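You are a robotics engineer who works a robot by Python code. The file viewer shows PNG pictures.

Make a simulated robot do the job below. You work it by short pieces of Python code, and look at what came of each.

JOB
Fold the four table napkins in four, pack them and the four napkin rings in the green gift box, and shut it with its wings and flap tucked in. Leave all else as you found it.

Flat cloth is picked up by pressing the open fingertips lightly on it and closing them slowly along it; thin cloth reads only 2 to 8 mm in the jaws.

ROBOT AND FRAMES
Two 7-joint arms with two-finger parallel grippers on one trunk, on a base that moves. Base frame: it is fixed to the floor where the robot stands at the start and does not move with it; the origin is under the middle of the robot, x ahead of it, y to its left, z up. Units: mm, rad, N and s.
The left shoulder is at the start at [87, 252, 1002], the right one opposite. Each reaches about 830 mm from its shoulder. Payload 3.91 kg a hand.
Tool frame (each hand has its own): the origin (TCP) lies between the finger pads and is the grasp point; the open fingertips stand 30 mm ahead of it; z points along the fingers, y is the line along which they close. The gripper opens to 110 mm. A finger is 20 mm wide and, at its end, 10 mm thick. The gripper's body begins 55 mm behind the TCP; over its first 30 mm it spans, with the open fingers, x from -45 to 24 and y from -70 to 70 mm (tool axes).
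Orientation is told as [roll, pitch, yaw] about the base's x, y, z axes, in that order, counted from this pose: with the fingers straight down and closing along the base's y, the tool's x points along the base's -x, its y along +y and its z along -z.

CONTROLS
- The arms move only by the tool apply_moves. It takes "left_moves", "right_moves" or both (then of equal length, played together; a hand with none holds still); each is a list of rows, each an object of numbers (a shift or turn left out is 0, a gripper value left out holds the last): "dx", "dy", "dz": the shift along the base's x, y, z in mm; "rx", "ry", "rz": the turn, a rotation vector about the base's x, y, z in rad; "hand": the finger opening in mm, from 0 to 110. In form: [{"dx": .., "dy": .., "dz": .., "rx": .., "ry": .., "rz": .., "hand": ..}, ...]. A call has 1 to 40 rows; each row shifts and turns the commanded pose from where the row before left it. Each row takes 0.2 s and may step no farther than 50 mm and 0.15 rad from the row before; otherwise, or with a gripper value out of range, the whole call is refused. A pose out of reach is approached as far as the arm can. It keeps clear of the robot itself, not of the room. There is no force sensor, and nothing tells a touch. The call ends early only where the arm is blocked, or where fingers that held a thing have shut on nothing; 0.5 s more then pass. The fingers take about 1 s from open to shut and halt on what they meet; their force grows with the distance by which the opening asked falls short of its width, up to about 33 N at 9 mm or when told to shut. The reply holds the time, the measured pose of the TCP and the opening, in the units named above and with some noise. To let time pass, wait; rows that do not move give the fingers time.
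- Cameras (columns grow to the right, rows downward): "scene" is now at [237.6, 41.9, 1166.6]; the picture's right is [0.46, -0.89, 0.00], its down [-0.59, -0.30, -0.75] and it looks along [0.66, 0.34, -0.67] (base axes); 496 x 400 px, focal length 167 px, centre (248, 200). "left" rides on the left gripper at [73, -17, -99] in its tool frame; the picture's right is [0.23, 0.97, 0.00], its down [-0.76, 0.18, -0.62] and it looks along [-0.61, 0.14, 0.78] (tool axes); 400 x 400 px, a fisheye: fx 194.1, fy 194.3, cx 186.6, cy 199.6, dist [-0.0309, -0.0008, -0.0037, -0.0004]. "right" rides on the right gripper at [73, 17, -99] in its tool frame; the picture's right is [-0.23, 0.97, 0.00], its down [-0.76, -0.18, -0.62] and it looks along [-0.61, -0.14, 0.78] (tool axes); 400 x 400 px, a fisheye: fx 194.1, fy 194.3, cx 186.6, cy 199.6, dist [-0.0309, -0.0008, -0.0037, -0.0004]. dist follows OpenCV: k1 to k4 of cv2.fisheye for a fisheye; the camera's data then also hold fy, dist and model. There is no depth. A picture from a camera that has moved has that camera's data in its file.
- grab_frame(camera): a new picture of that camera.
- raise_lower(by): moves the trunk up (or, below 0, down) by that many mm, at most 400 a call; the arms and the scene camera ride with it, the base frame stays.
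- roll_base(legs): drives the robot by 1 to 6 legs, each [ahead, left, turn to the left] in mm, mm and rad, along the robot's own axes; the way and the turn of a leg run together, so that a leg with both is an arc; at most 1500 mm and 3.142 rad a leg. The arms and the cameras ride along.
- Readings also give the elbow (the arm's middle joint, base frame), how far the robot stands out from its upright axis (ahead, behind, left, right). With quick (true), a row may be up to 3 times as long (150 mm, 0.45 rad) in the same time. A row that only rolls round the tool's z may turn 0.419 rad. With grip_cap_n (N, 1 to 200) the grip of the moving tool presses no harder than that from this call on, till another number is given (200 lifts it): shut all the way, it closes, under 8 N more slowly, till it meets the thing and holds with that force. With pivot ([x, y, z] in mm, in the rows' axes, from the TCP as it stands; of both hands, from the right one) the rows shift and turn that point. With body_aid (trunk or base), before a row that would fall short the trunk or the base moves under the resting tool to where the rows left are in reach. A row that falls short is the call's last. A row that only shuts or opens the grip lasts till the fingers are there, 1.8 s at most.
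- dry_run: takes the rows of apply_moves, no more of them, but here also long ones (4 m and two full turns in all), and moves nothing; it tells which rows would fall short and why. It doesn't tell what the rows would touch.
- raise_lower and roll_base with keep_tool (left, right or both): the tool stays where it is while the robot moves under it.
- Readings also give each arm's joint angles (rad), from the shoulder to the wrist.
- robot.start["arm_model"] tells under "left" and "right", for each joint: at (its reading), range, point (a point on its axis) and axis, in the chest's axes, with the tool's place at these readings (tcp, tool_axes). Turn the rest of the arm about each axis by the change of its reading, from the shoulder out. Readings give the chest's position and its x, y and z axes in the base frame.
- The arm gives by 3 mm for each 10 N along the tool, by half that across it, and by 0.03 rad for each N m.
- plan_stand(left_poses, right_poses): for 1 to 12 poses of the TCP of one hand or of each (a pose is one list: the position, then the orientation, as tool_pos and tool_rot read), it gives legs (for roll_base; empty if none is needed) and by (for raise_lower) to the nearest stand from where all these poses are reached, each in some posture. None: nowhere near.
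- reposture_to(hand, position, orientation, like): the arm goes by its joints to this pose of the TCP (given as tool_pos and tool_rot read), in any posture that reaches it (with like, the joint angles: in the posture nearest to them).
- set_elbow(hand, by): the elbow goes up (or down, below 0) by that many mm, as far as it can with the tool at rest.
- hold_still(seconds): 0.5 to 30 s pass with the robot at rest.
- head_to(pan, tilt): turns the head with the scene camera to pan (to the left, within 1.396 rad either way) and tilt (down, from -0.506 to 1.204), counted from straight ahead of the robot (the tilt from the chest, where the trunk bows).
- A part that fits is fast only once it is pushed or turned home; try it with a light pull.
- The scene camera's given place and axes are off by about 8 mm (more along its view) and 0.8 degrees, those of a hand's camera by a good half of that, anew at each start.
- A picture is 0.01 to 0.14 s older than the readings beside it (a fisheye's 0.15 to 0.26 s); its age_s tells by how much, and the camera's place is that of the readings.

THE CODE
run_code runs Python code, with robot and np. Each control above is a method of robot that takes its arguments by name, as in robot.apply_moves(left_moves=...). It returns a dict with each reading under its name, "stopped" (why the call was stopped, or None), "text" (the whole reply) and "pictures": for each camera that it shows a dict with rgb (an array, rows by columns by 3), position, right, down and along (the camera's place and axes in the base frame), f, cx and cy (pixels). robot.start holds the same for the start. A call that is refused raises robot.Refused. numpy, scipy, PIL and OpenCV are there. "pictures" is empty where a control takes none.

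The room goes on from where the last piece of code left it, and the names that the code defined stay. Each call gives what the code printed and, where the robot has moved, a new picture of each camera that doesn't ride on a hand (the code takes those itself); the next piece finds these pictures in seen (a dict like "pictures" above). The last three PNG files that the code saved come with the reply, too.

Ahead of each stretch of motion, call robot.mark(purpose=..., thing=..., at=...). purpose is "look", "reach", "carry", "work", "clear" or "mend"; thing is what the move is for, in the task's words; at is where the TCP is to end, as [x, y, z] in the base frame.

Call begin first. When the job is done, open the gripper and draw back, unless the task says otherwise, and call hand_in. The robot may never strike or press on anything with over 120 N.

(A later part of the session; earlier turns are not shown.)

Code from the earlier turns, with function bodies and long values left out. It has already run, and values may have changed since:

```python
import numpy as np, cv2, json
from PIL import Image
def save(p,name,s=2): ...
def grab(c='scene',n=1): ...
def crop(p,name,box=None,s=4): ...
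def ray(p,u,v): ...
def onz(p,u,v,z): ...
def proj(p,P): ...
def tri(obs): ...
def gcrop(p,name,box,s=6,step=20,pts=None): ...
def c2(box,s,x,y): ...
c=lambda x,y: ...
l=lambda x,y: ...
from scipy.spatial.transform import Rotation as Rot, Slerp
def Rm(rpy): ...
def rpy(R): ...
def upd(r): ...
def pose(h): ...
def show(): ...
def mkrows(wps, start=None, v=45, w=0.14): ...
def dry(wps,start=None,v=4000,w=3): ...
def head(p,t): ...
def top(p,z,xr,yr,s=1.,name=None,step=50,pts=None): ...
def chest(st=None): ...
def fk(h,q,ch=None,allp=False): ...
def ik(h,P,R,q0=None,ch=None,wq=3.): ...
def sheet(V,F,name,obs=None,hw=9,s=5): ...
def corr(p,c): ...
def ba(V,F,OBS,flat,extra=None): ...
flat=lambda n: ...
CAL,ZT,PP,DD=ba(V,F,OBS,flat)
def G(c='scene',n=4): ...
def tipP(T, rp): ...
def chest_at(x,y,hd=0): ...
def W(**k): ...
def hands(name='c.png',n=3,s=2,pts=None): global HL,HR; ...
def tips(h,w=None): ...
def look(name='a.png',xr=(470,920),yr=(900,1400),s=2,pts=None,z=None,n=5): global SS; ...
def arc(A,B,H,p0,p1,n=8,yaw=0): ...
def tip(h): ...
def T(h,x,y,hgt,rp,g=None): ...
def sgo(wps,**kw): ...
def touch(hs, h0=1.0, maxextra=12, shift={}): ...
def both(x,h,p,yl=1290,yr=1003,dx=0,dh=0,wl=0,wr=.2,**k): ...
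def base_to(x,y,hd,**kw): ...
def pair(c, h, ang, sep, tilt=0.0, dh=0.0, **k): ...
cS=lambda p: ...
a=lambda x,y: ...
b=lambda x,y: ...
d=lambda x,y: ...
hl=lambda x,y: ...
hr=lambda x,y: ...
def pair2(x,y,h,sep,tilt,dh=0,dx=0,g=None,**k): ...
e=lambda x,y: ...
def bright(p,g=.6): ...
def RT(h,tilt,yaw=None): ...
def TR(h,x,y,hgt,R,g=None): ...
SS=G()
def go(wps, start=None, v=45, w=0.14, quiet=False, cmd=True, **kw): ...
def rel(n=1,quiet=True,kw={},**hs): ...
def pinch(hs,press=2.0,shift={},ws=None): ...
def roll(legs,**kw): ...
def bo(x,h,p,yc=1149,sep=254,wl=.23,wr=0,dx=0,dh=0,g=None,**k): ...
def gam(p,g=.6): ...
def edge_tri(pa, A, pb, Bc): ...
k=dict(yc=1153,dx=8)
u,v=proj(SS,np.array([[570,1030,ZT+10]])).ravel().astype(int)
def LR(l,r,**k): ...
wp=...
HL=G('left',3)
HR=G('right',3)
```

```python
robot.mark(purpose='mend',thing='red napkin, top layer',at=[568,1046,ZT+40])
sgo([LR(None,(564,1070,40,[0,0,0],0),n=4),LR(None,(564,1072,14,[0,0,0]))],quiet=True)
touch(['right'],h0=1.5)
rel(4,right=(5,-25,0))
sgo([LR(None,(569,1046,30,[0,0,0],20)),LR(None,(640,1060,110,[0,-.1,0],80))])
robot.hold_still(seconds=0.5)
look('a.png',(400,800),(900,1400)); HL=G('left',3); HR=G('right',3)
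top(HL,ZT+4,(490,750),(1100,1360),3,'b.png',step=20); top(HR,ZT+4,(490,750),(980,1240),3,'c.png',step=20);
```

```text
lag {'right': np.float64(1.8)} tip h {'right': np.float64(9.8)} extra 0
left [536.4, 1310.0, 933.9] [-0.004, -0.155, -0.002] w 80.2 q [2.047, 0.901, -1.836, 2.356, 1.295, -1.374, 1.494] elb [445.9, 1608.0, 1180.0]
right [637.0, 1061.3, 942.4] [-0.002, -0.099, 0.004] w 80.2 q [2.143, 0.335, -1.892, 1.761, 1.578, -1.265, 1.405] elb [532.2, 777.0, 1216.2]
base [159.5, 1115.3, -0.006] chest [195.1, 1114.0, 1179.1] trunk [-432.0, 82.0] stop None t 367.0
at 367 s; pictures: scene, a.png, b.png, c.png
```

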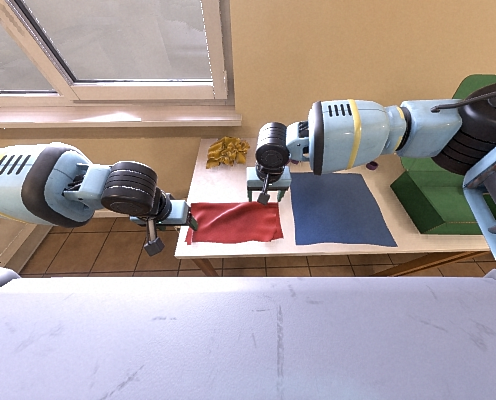

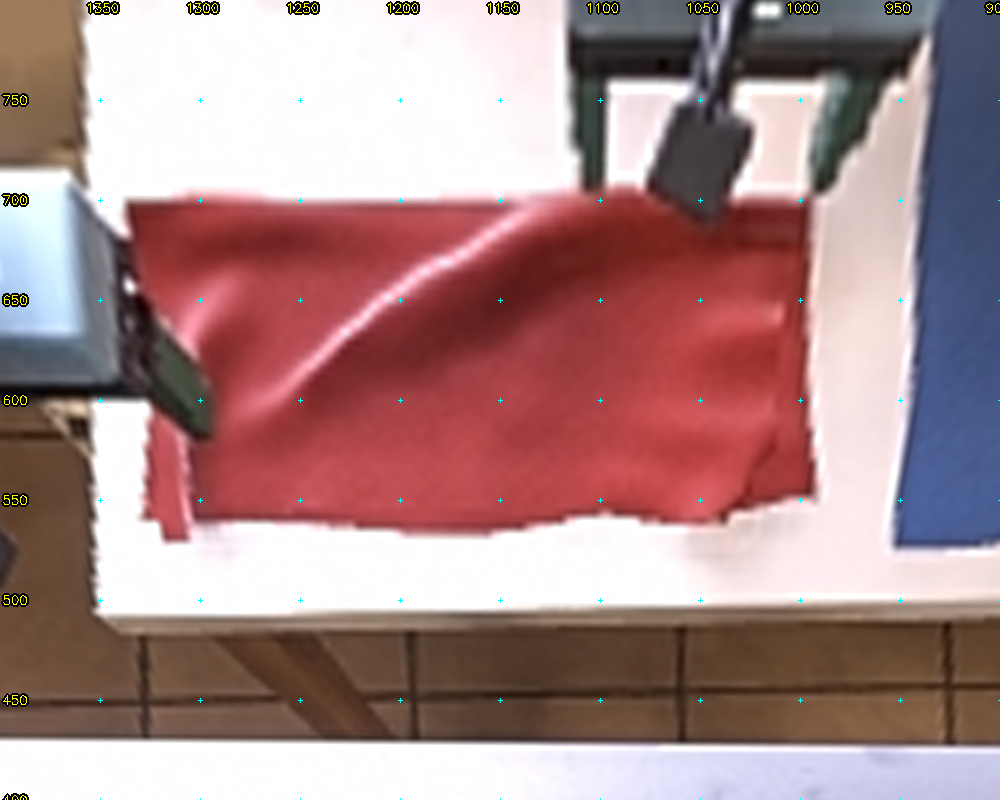

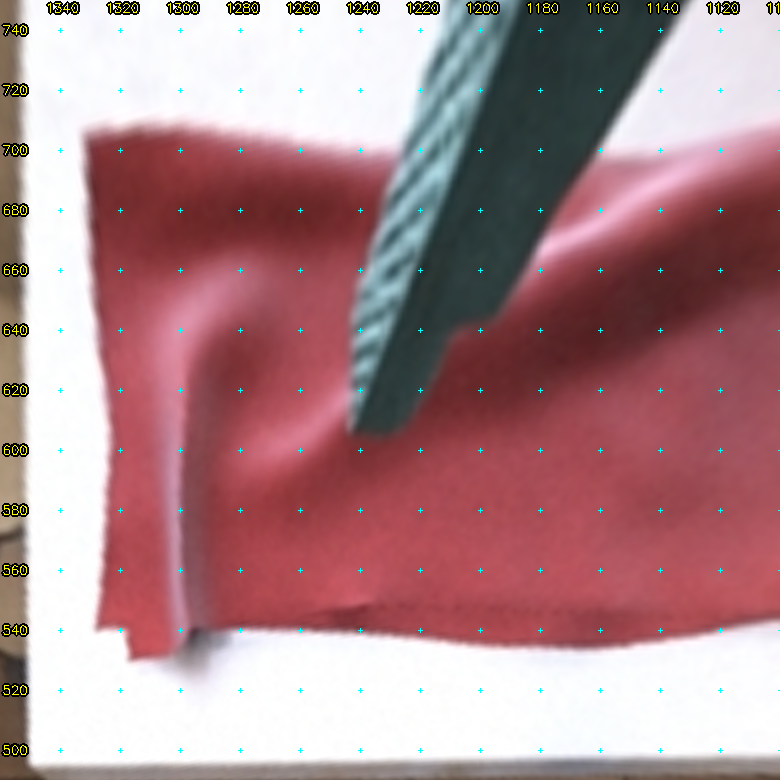

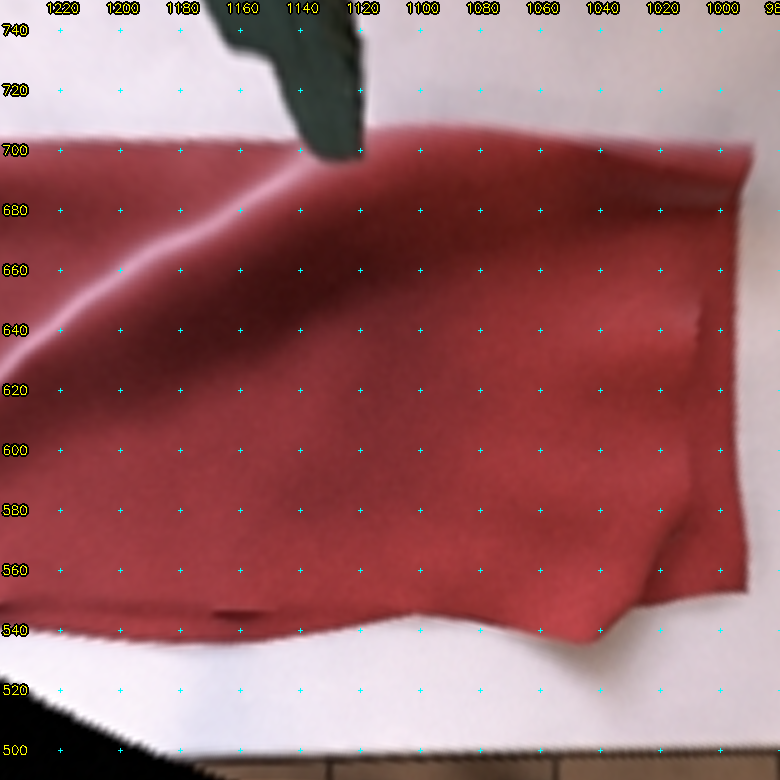

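```python
robot.mark(purpose='reach',thing='midline of the red napkin',at=[540,1162,ZT+45])
wp=[LR((535,1230,75,[0,-.22,0],66),(685,1130,90,[0,-.1,0],66)),
    LR((548,1162,16,[0,-.25,0.04],66),(688,1160,35,[0,-.1,0],66))]
print(dry(wp))
sgo(wp)
robot.hold_still(seconds=0.5)
HL=G('left',3); HR=G('right',3)
top(HL,ZT+2,(500,620),(1080,1240),5,'b.png',step=10); hands('c.png')
print(tip('left'),tip('right'))
```

```text
every row is in reach
left [541.0, 1161.4, 839.8] [0.0, -0.253, 0.037] w 66.1 q [1.801, 0.358, -1.892, 2.075, 0.988, -1.395, 1.881] elb [529.9, 1453.8, 1108.9]
right [685.7, 1161.4, 867.5] [-0.002, -0.099, 0.002] w 66.1 q [1.944, -0.021, -1.909, 1.232, 1.559, -1.211, 1.271] elb [543.0, 896.0, 1153.0]
base [159.5, 1115.3, -0.006] chest [194.5, 1114.1, 1180.5] trunk [-432.0, 82.0] stop None t 369.6
[ 548.50414784 1161.67778024  810.75502447] [ 688.66525902 1161.34593045  837.64695467]
at 370 s; pictures: scene, b.png, c.png
```

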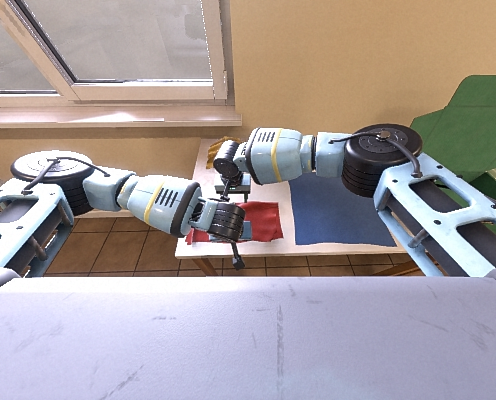

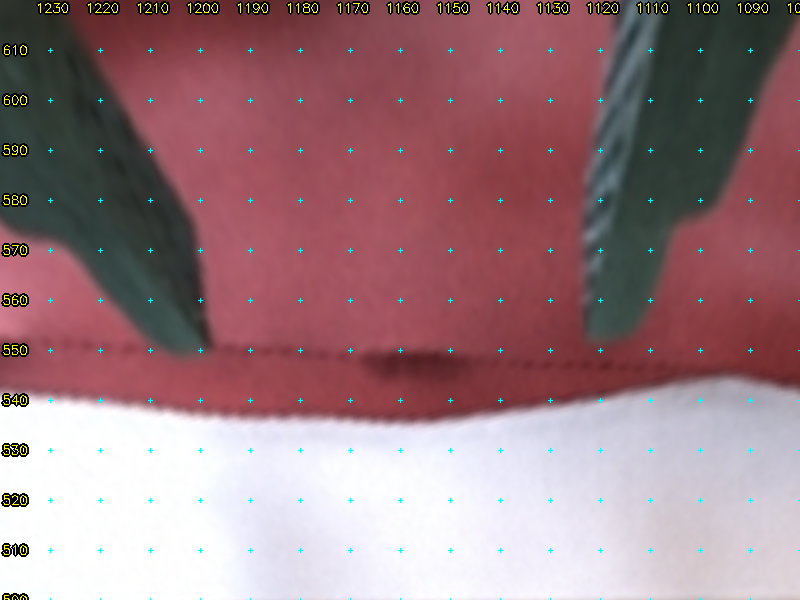

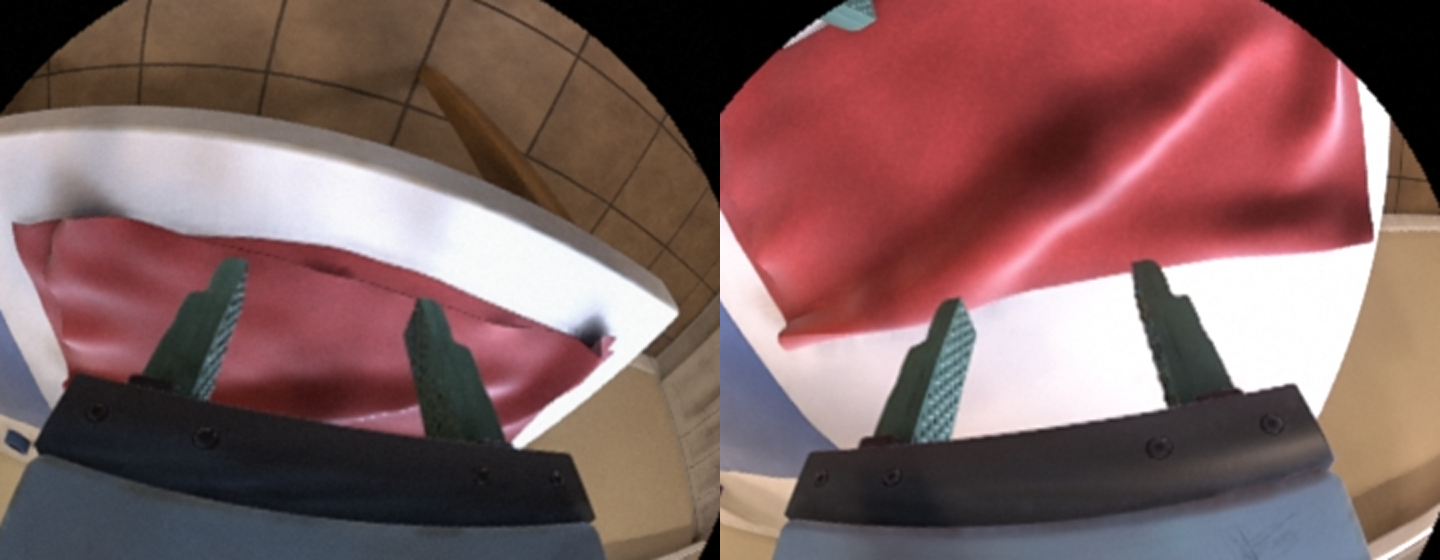

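```python
touch(['left','right'],h0=2.5,shift={'left':(-1.5,1),'right':(1,0)})
pinch(['left','right'],3)
rel(2,left=(0,0,25),right=(0,0,25)); show()
robot.hold_still(seconds=0.5)
hands('c.png')
```

```text
lag {'left': np.float64(4.6), 'right': np.float64(1.9)} tip h {'left': np.float64(4.7), 'right': np.float64(10.9)} extra 0
w {'left': 5.7, 'right': 4.2} None
left [540.1, 1162.6, 850.8] [0.0, -0.257, 0.038] w 3.0 q [1.827, 0.363, -1.883, 2.1, 1.011, -1.407, 1.888] elb [531.1, 1456.1, 1116.1]
right [686.5, 1160.8, 858.5] [0.002, -0.1, 0.004] w 2.7 q [1.932, -0.024, -1.922, 1.22, 1.555, -1.196, 1.265] elb [543.0, 897.0, 1147.9]
base [159.5, 1115.3, -0.006] chest [194.7, 1114.1, 1180.3] trunk [-432.0, 82.0] stop None t 381.8
at 382 s; pictures: scene, c.png
```

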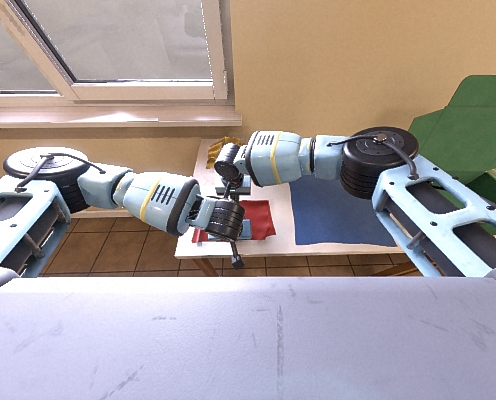

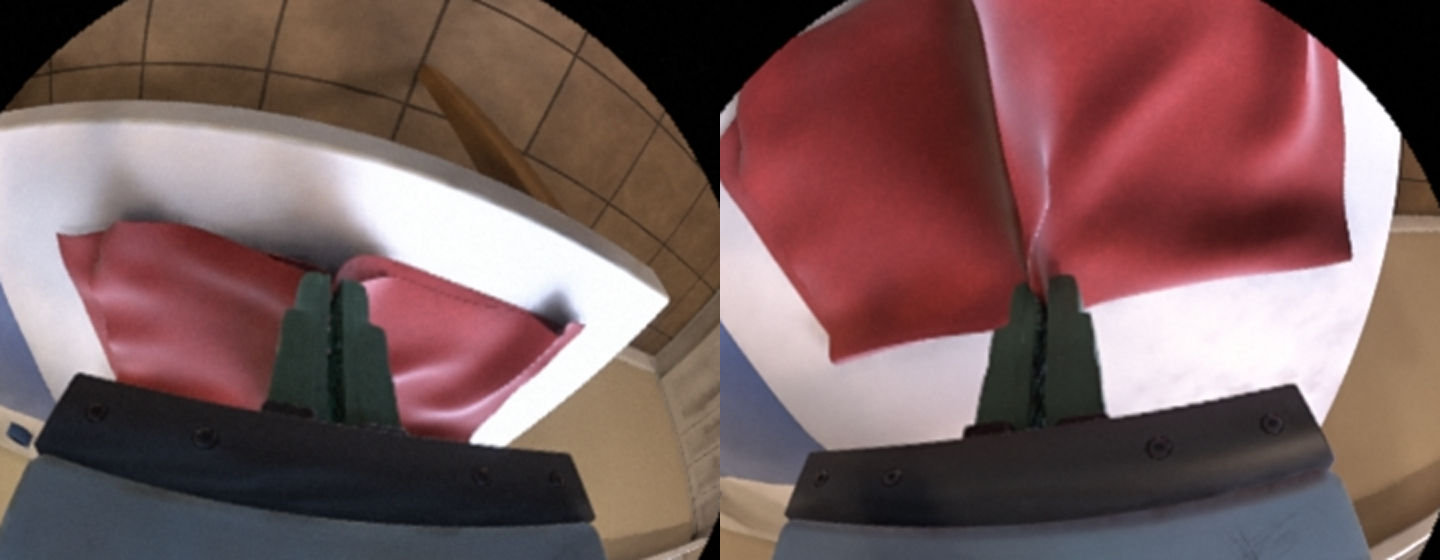

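```python
gcrop(gam(HL,.8),'b.png',(120,110,270,200),7,step=10)
robot.mark(purpose='work',thing='red napkin, second fold',at=[545,1162,ZT+215])
sgo([LR((547,1162,185,[0,-.25,0.04]),(689,1160,185,[0,-.1,0]),v=30)])
robot.hold_still(seconds=0.5)
hands('c.png'); p=G('scene',4); gcrop(gam(p),'s0.png',(170,130,330,270),6)
```

```text
left [540.1, 1161.5, 1008.5] [-0.002, -0.255, 0.042] w 3.0 q [2.094, 0.398, -1.614, 2.194, 1.415, -1.576, 1.845] elb [531.8, 1465.9, 1207.9]
right [686.8, 1160.8, 1017.6] [0.002, -0.098, 0.003] w 2.7 q [2.18, 0.024, -1.756, 1.297, 1.726, -1.422, 1.241] elb [539.0, 881.1, 1234.0]
base [159.5, 1115.3, -0.006] chest [194.9, 1114.2, 1179.8] trunk [-432.0, 82.0] stop None t 384.0
at 386 s; pictures: scene, b.png, c.png, s0.png
```

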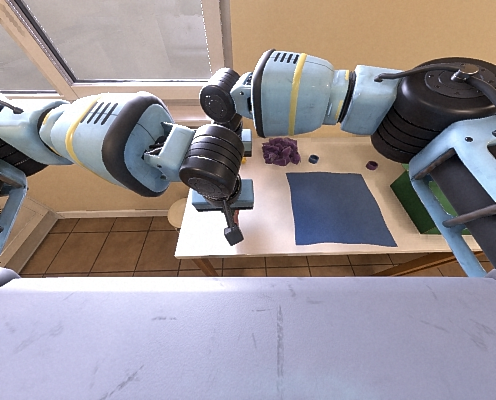

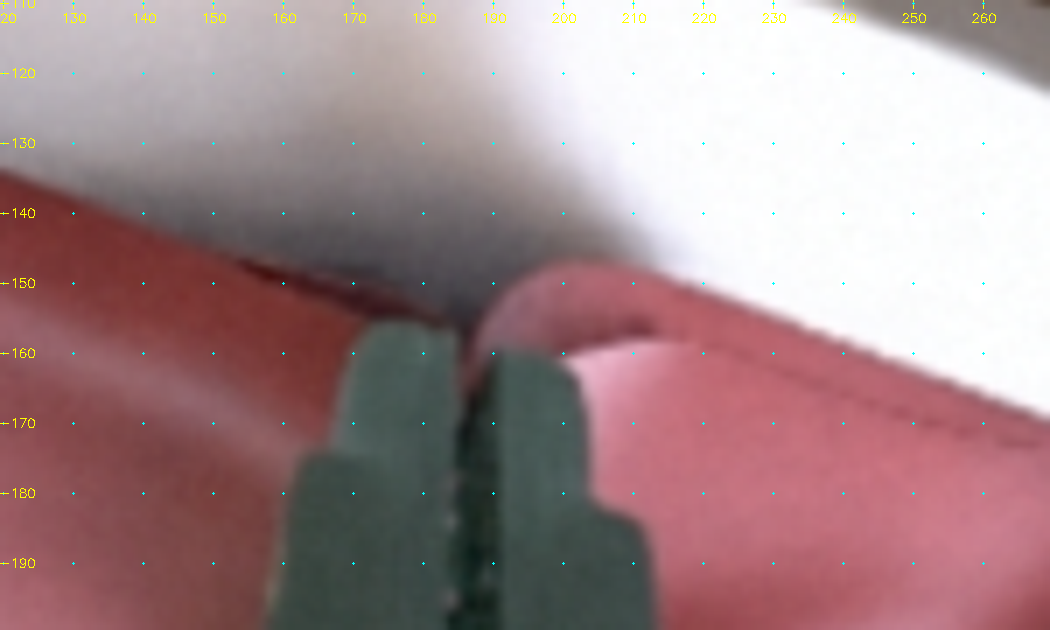

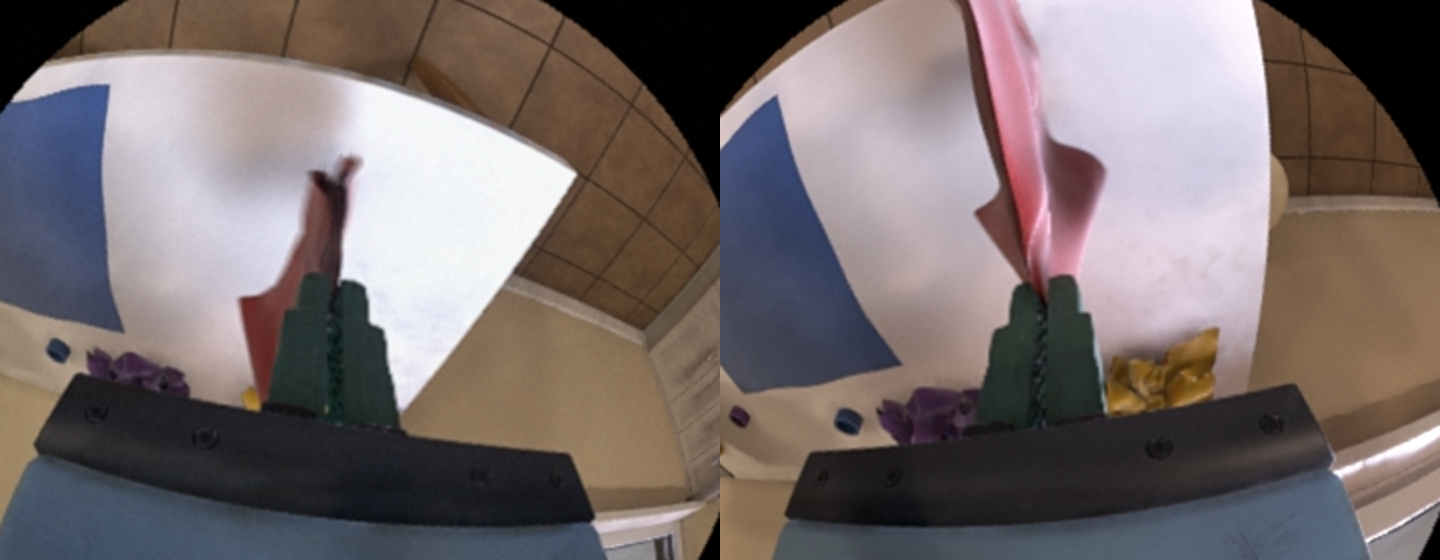

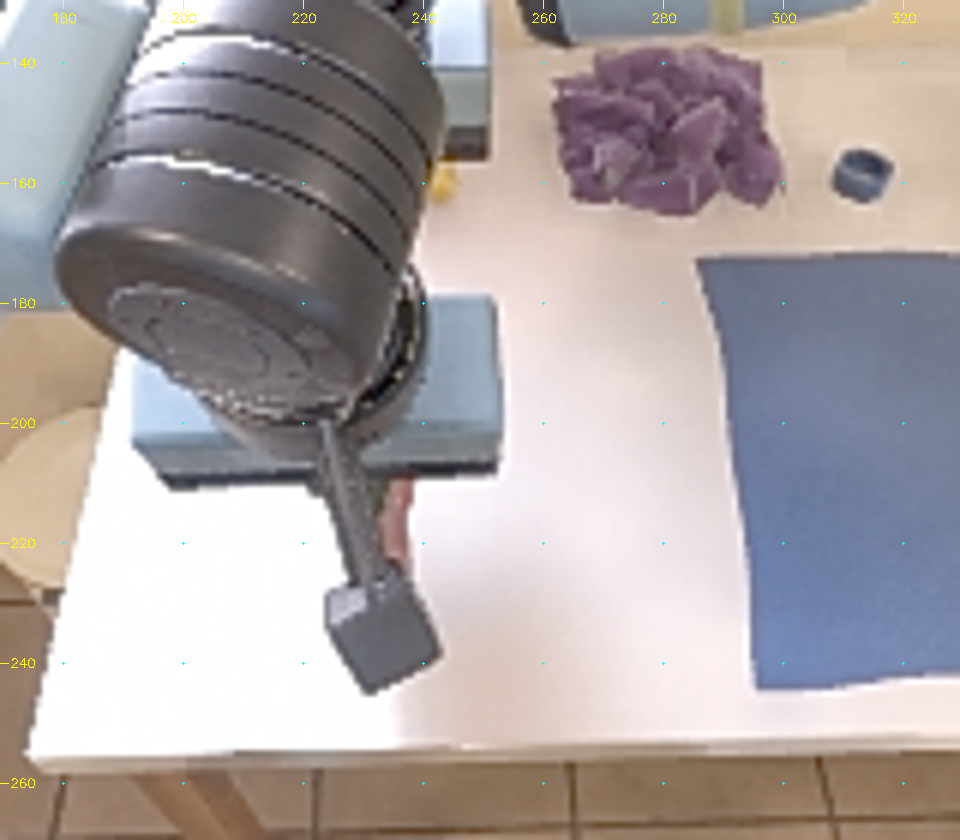

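```python
robot.mark(purpose='carry',thing='red napkin to the gift box',at=[590,565,ZT+215])
base_to(206,520,0.0)
robot.hold_still(seconds=0.5)
hands('c.png'); SS=G('scene',4); top(SS,ZT+90,(480,950),(120,700),1.6,'a.png')
print(tip('left'),tip('right'))
```

```text
left [586.4, 560.4, 1008.2] [-0.002, -0.255, 0.049] w 3.0 q [2.094, 0.396, -1.614, 2.19, 1.415, -1.576, 1.843] elb [575.0, 864.9, 1208.1]
right [732.0, 561.4, 1017.5] [0.002, -0.1, 0.012] w 2.7 q [2.182, 0.026, -1.756, 1.302, 1.724, -1.422, 1.244] elb [586.9, 281.1, 1235.0]
base [204.7, 514.5, 0.005] chest [241.1, 510.9, 1179.6] trunk [-432.0, 82.0] stop None t 392.1
[593.96120316 560.7107237  979.17015919] [734.99406089 561.49593474 987.64993474]
at 393 s; pictures: scene, c.png, a.png
```

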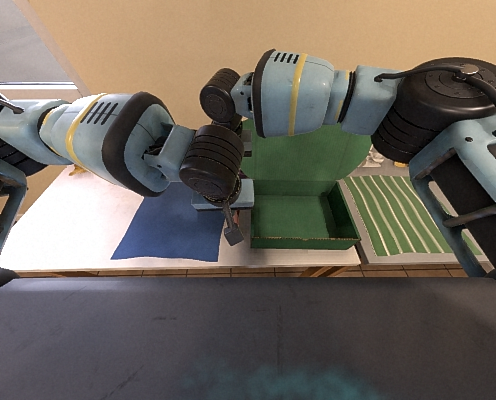

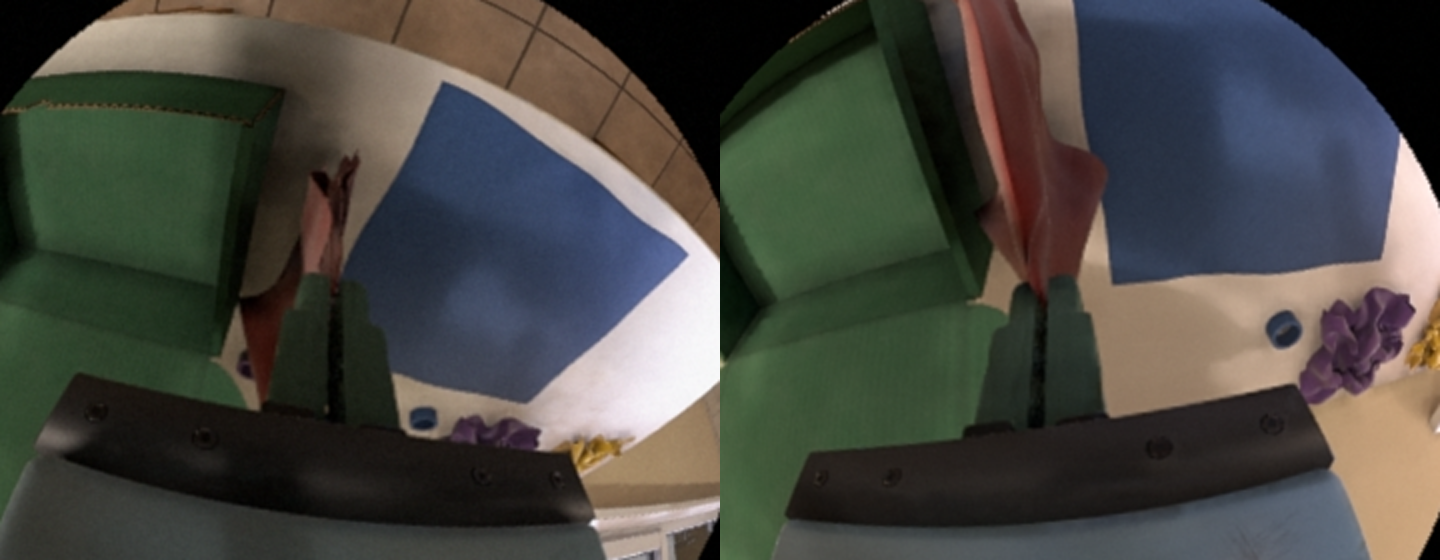

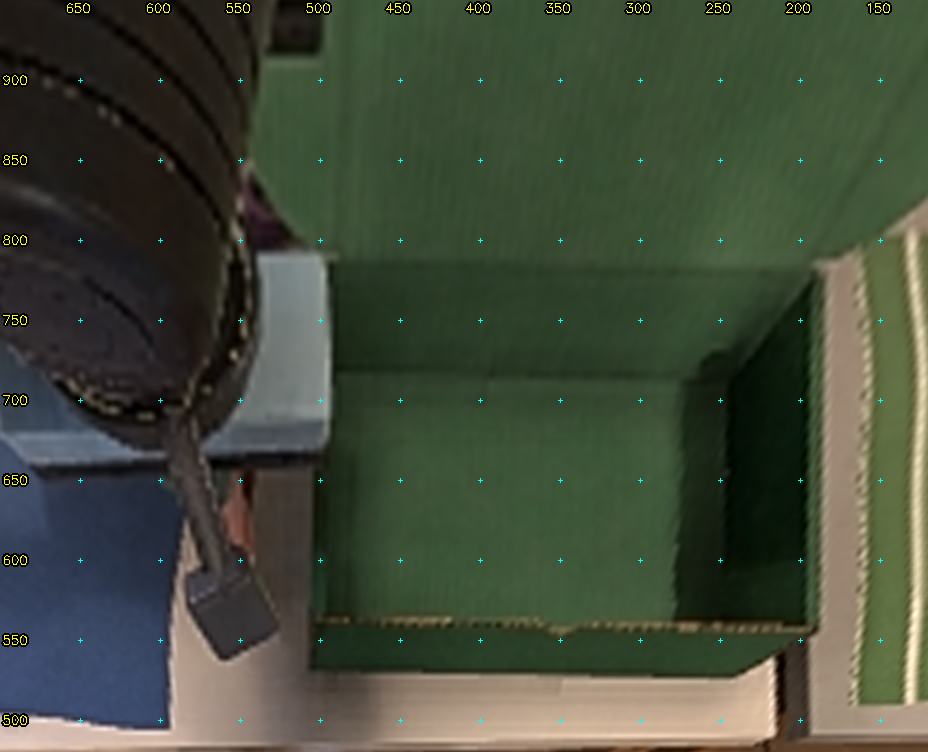

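```python
def nf(y,h,t,xn=598,sep=142,pn=-.25,pf=-.1,yn=0.04,g=None,dh=0,dy=0,**k):
    Rx=Rot.from_rotvec([t,0,0]).as_matrix()
    return W(left=TR('left',xn,y,h,Rx@Rm([0,pn,yn]),g),right=TR('right',xn+sep,y+dy,h+dh,Rx@Rm([0,pf,0]),g),**k)
robot.mark(purpose='carry',thing='red napkin into the gift box',at=[592,345,ZT+78])
sgo([nf(490,165,.15,v=30),nf(430,125,.33,v=30),nf(385,82,.33,v=25),nf(352,50,.33,v=20)])
robot.hold_still(seconds=0.5)
HL=G('left',3); HR=G('right',3)
Image.fromarray(np.hstack([cv2.resize(gam(q,.7)['rgb'][:330],None,fx=2,fy=2,interpolation=cv2.INTER_CUBIC) for q in(HL,HR)])).save('c.png')
```

```text
NOT MOVED: left hand would fall short: row 8, 10, 11, 12 (row 8: the arm would meet the robot's body; short by 19.0 mm and 0.0 rad; no clear posture reaches the last pose from here; it does with the base -71.0 mm ahead and -71.0 to the left; it does with the tool turned by [-0.262, 0.017, -0.07] rad about the base axes; with body_aid the robot looks for a place from which the rows are in reach)
at 393 s; pictures: scene, c.png
```

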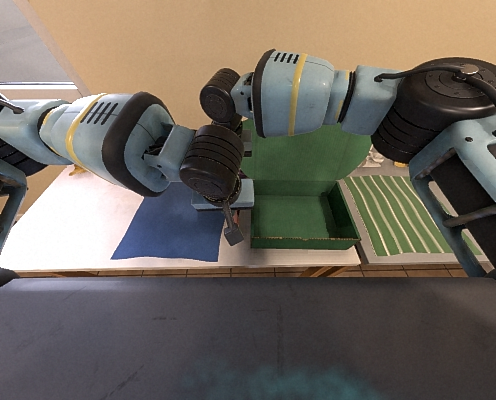

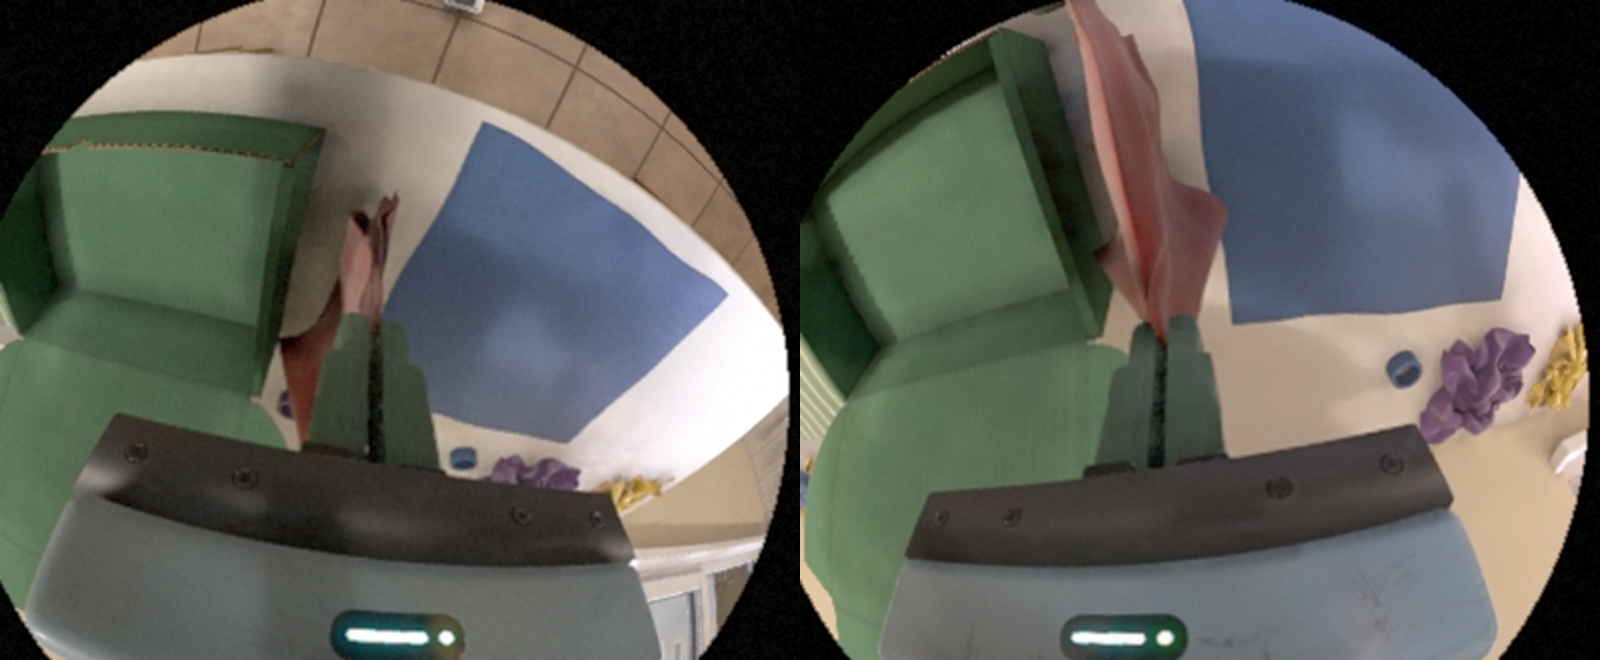

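```python
for dx,dy in [(0,90),(0,120),(0,150),(50,90),(50,120)]:
    print(dx,dy,dry([nf(430+dy,125,.33,xn=598+dx),nf(385+dy,82,.33,xn=598+dx),nf(352+dy,50,.33,xn=598+dx),nf(300+dy,60,.33,xn=598+dx)])[:200])
```

```text
0 90 left hand would fall short: row 4 (row 4: the arm would meet the robot's body; short by 24.0 mm and 0.0 rad; no clear posture reaches the last pose from here; it does with the base -71.0 mm ahead and 
0 120 every row is in reach
0 150 every row is in reach
50 90 left hand would fall short: row 4 (row 4: the arm would meet the robot's body; short by 23.0 mm and 0.0 rad; no clear posture reaches the last pose from here; it does with the base -71.0 mm ahead and 
50 120 every row is in reach
at 393 s; pictures: scene
```

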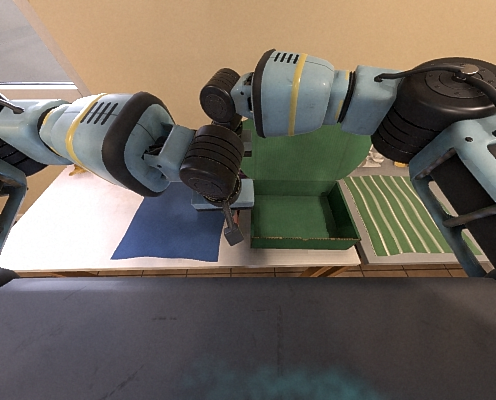

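```python
sgo([nf(560,155,.1,xn=597,v=30)],quiet=True)
roll([[0,-112,0]])
sgo([nf(425,122,.33,v=25),nf(385,82,.33,v=25),nf(352,50,.33,v=20)])
robot.hold_still(seconds=0.5)
def hands2(name='c.png',g=.7):
    global HL,HR
    HL=G('left',3); HR=G('right',3)
    Image.fromarray(np.hstack([cv2.resize(gam(q,g)['rgb'][:300],None,fx=2,fy=2,interpolation=cv2.INTER_CUBIC) for q in(HL,HR)])).save(name)
hands2()
```

```text
left [590.2, 445.7, 978.8] [0.105, -0.253, 0.014] w 3.0 q [2.065, 0.319, -1.686, 2.128, 1.379, -1.616, 1.836] elb [583.1, 729.0, 1197.0]
right [735.7, 446.3, 988.3] [0.099, -0.099, -0.007] w 2.7 q [2.114, 0.091, -1.752, 1.36, 1.677, -1.312, 1.262] elb [592.0, 148.1, 1212.0]
base [204.2, 401.7, -0.002] chest [241.2, 399.9, 1179.8] trunk [-432.0, 82.0] stop None t 396.1
left [590.5, 342.8, 872.2] [0.337, -0.251, -0.045] w 3.0 q [1.899, -0.154, -1.883, 1.628, 1.304, -1.66, 1.82] elb [582.0, 574.2, 1136.9]
right [737.4, 343.0, 881.6] [0.33, -0.098, -0.03] w 2.7 q [1.89, 0.473, -1.785, 1.599, 1.534, -0.979, 1.138] elb [568.1, 22.9, 1138.9]
base [204.2, 401.5, -0.002] chest [241.3, 400.4, 1179.5] trunk [-432.0, 82.0] stop None t 398.5
at 399 s; pictures: scene, c.png
```

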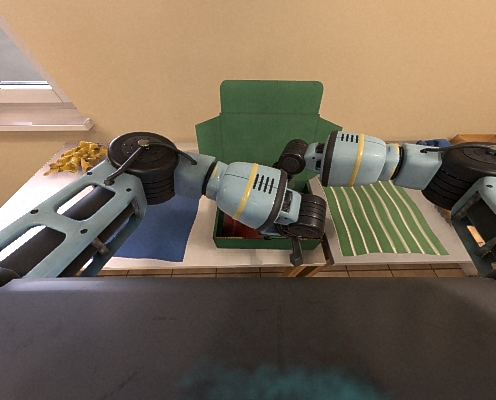

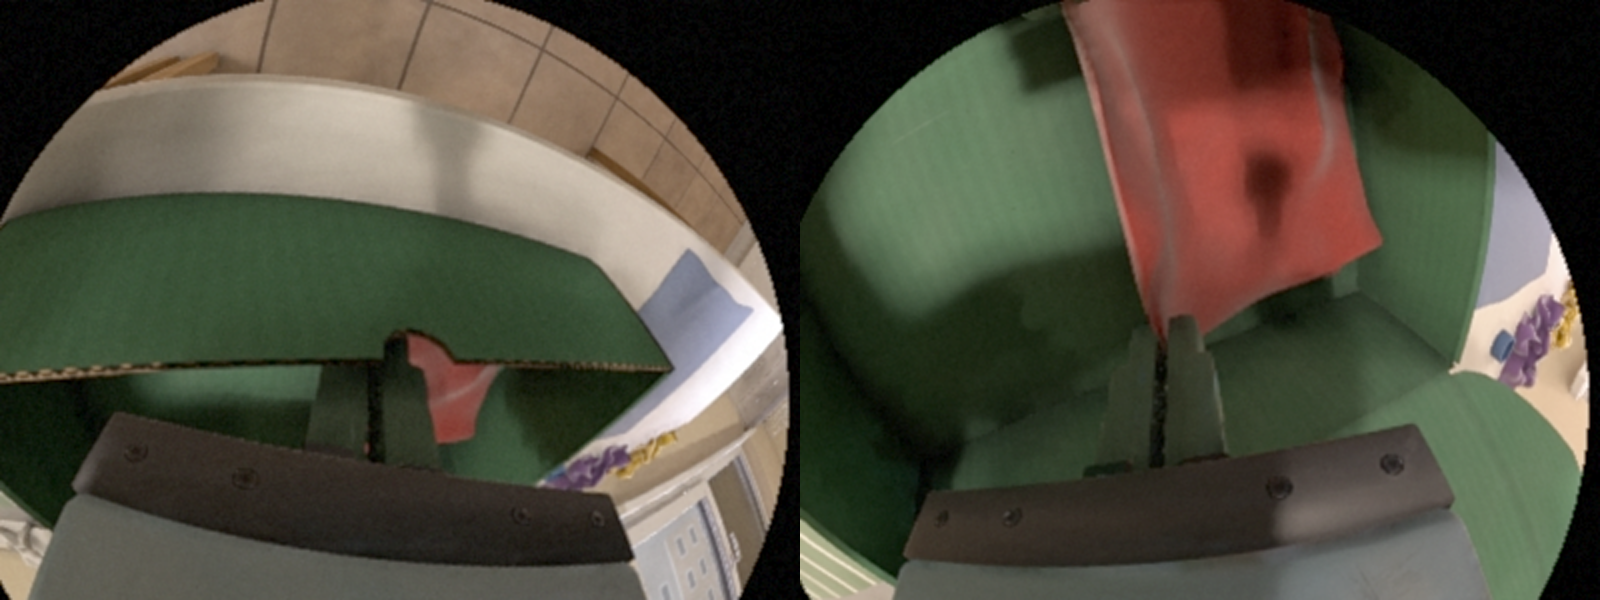

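```python
robot.mark(purpose='clear',thing='red napkin',at=[590,420,ZT+260])
sgo([nf(350,50,.33,g=30,n=3),nf(325,68,.33,g=36,v=20),nf(312,115,.25,g=40,v=30)],quiet=True)
sgo([LR((580,470,230,[0,-.15,0],50),(690,290,230,[0,-.1,0],50))])
robot.hold_still(seconds=0.5)
hands2(); top(gam(HR,.7),ZT+12,(540,800),(170,520),3,'b.png',step=20);
```

```text
left [574.5, 470.1, 1054.5] [-0.002, -0.152, -0.003] w 49.8 q [2.087, 0.469, -1.445, 2.19, 1.606, -1.677, 1.716] elb [566.9, 777.0, 1211.0]
right [686.7, 290.5, 1063.1] [-0.002, -0.103, 0.0] w 50.5 q [2.293, 0.531, -1.726, 1.827, 1.74, -1.482, 1.276] elb [548.1, 6.0, 1262.0]
base [204.1, 401.5, -0.002] chest [240.8, 400.2, 1180.2] trunk [-432.0, 82.0] stop None t 403.3
at 404 s; pictures: scene, c.png, b.png
```

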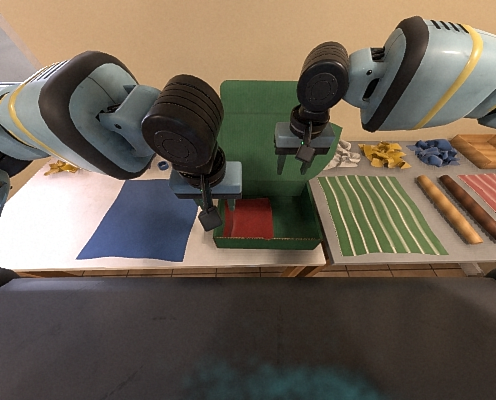

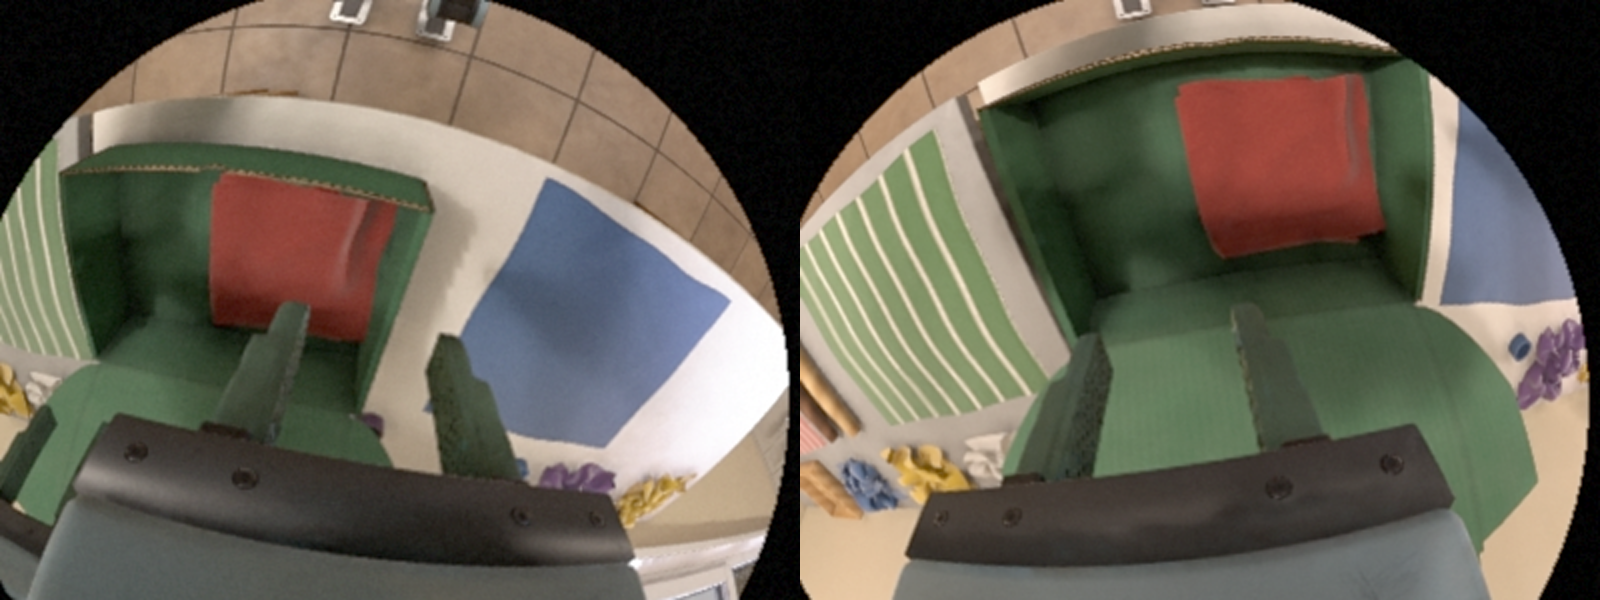

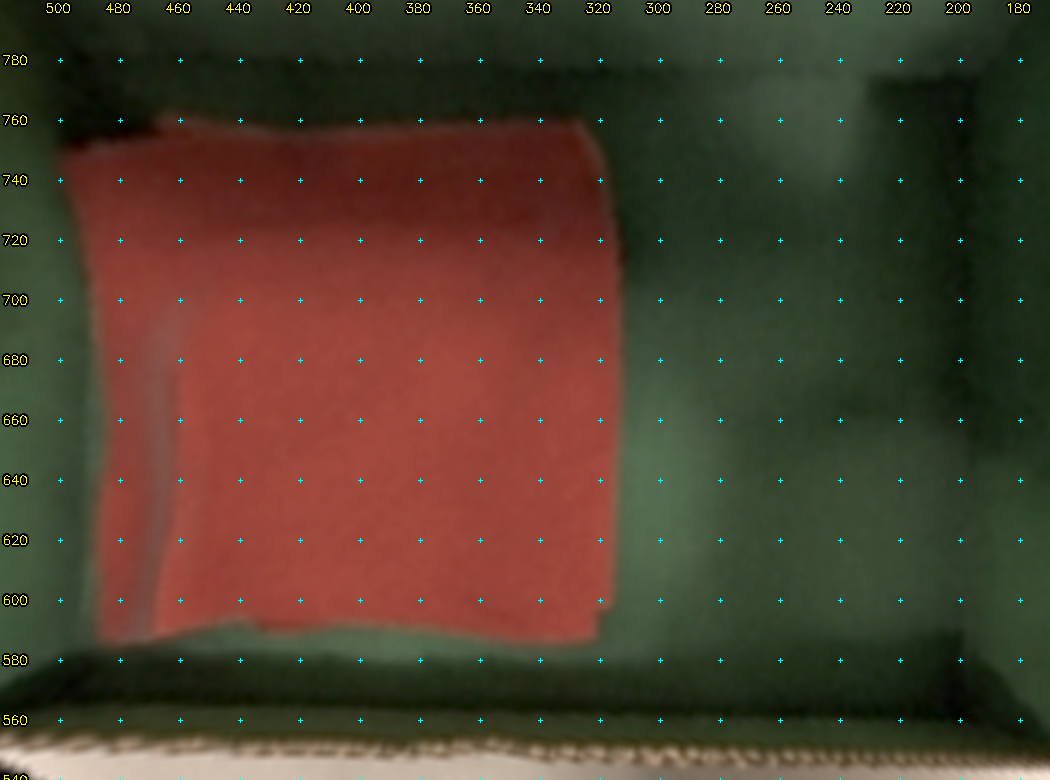

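```python
print(tri([(HL,181.3,170.3),(HR,291.8,115.8)]))
print(tri([(HL,106,162),(HR,211,128.5)]))
SS=G('scene',4); gcrop(gam(SS),'s0.png',(200,180,330,260),8,step=10)
gcrop(gam(HL),'b.png',(90,70,230,200),7,step=10); gcrop(gam(HR),'c.png',(175,20,325,160),7,step=10)
```

```text
(array([743.1787692 , 487.51699361, 825.64448788]), [array([0.3, 0.7]), array([-0.5, -0.6])])
(array([745.84312211, 325.17130017, 836.63808485]), [array([-0. , -0.1]), array([0.1, 0.1])])
at 404 s; pictures: s0.png, b.png, c.png
```

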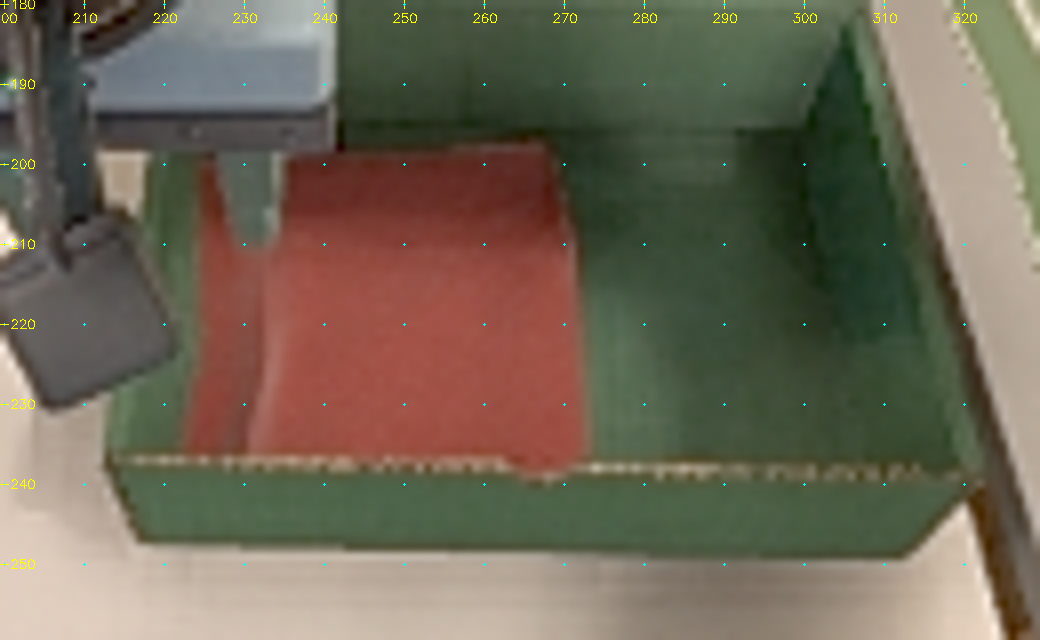

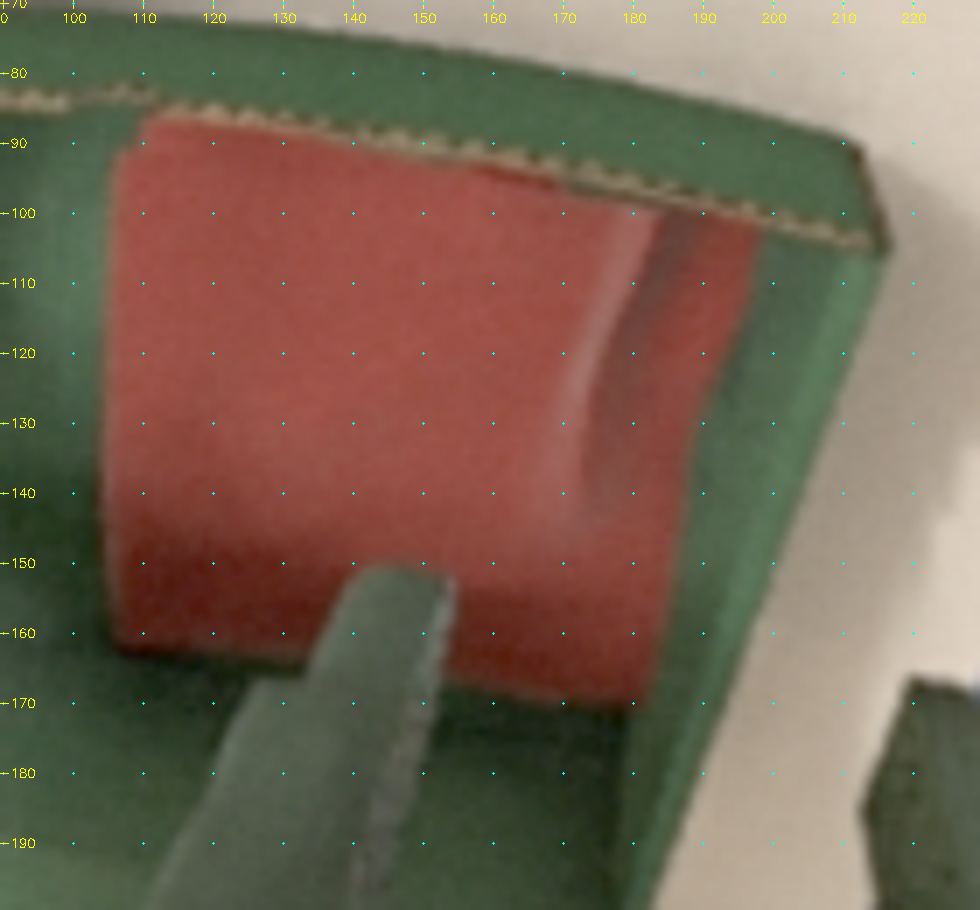

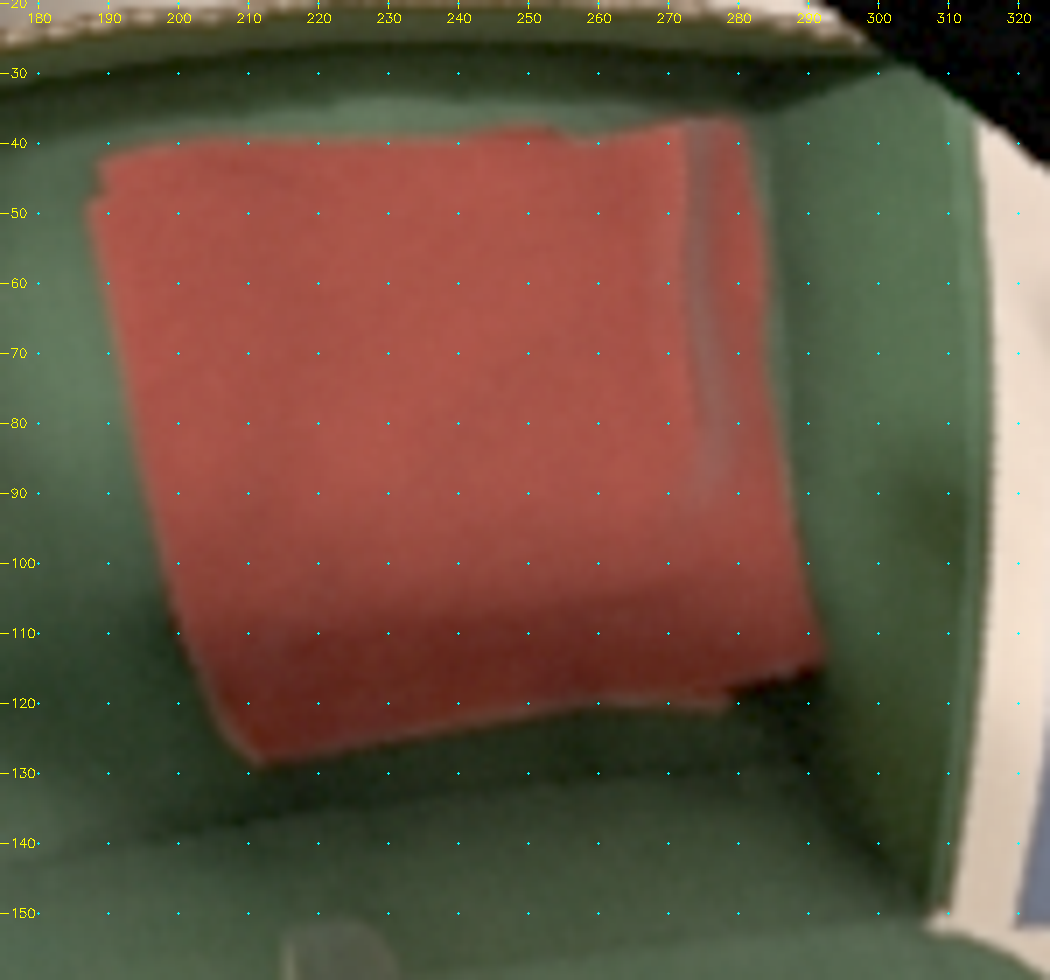

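```python
robot.mark(purpose='reach',thing='blue napkin',at=[688,930,ZT+130])
base_to(205,778,0)
sgo([W(left=TR('left',685,965,120,RT('left',0),56),right=TR('right',680,640,120,RT('right',0),56))])
robot.hold_still(seconds=0.5)
look('a.png',(480,920),(540,1020)); hands2()
top(HL,ZT+1,(490,900),(800,1000),2,'b.png',step=50);
```

```text
left [574.3, 841.1, 1053.6] [0.004, -0.152, 0.0] w 49.8 q [2.086, 0.468, -1.447, 2.187, 1.602, -1.679, 1.716] elb [565.0, 1148.0, 1211.1]
right [686.0, 662.4, 1062.9] [0.0, -0.101, 0.004] w 50.5 q [2.293, 0.529, -1.726, 1.826, 1.74, -1.482, 1.276] elb [548.9, 378.0, 1261.8]
base [207.5, 770.9, 0.0] chest [239.7, 770.3, 1179.9] trunk [-432.0, 82.0] stop None t 407.6
left [684.0, 965.1, 944.6] [0.0, -0.002, -1.569] w 55.9 q [1.878, 0.74, -1.562, 1.854, 1.489, -1.536, -0.461] elb [521.1, 1227.1, 1146.9]
right [679.7, 640.4, 953.7] [-0.002, 0.004, 1.568] w 55.5 q [2.072, 0.578, -1.782, 1.831, 1.607, -1.401, -0.321] elb [554.0, 363.1, 1195.1]
base [207.5, 771.1, 0.0] chest [239.8, 771.1, 1180.3] trunk [-432.0, 82.0] stop None t 411.0
at 412 s; pictures: scene, a.png, c.png, b.png
```

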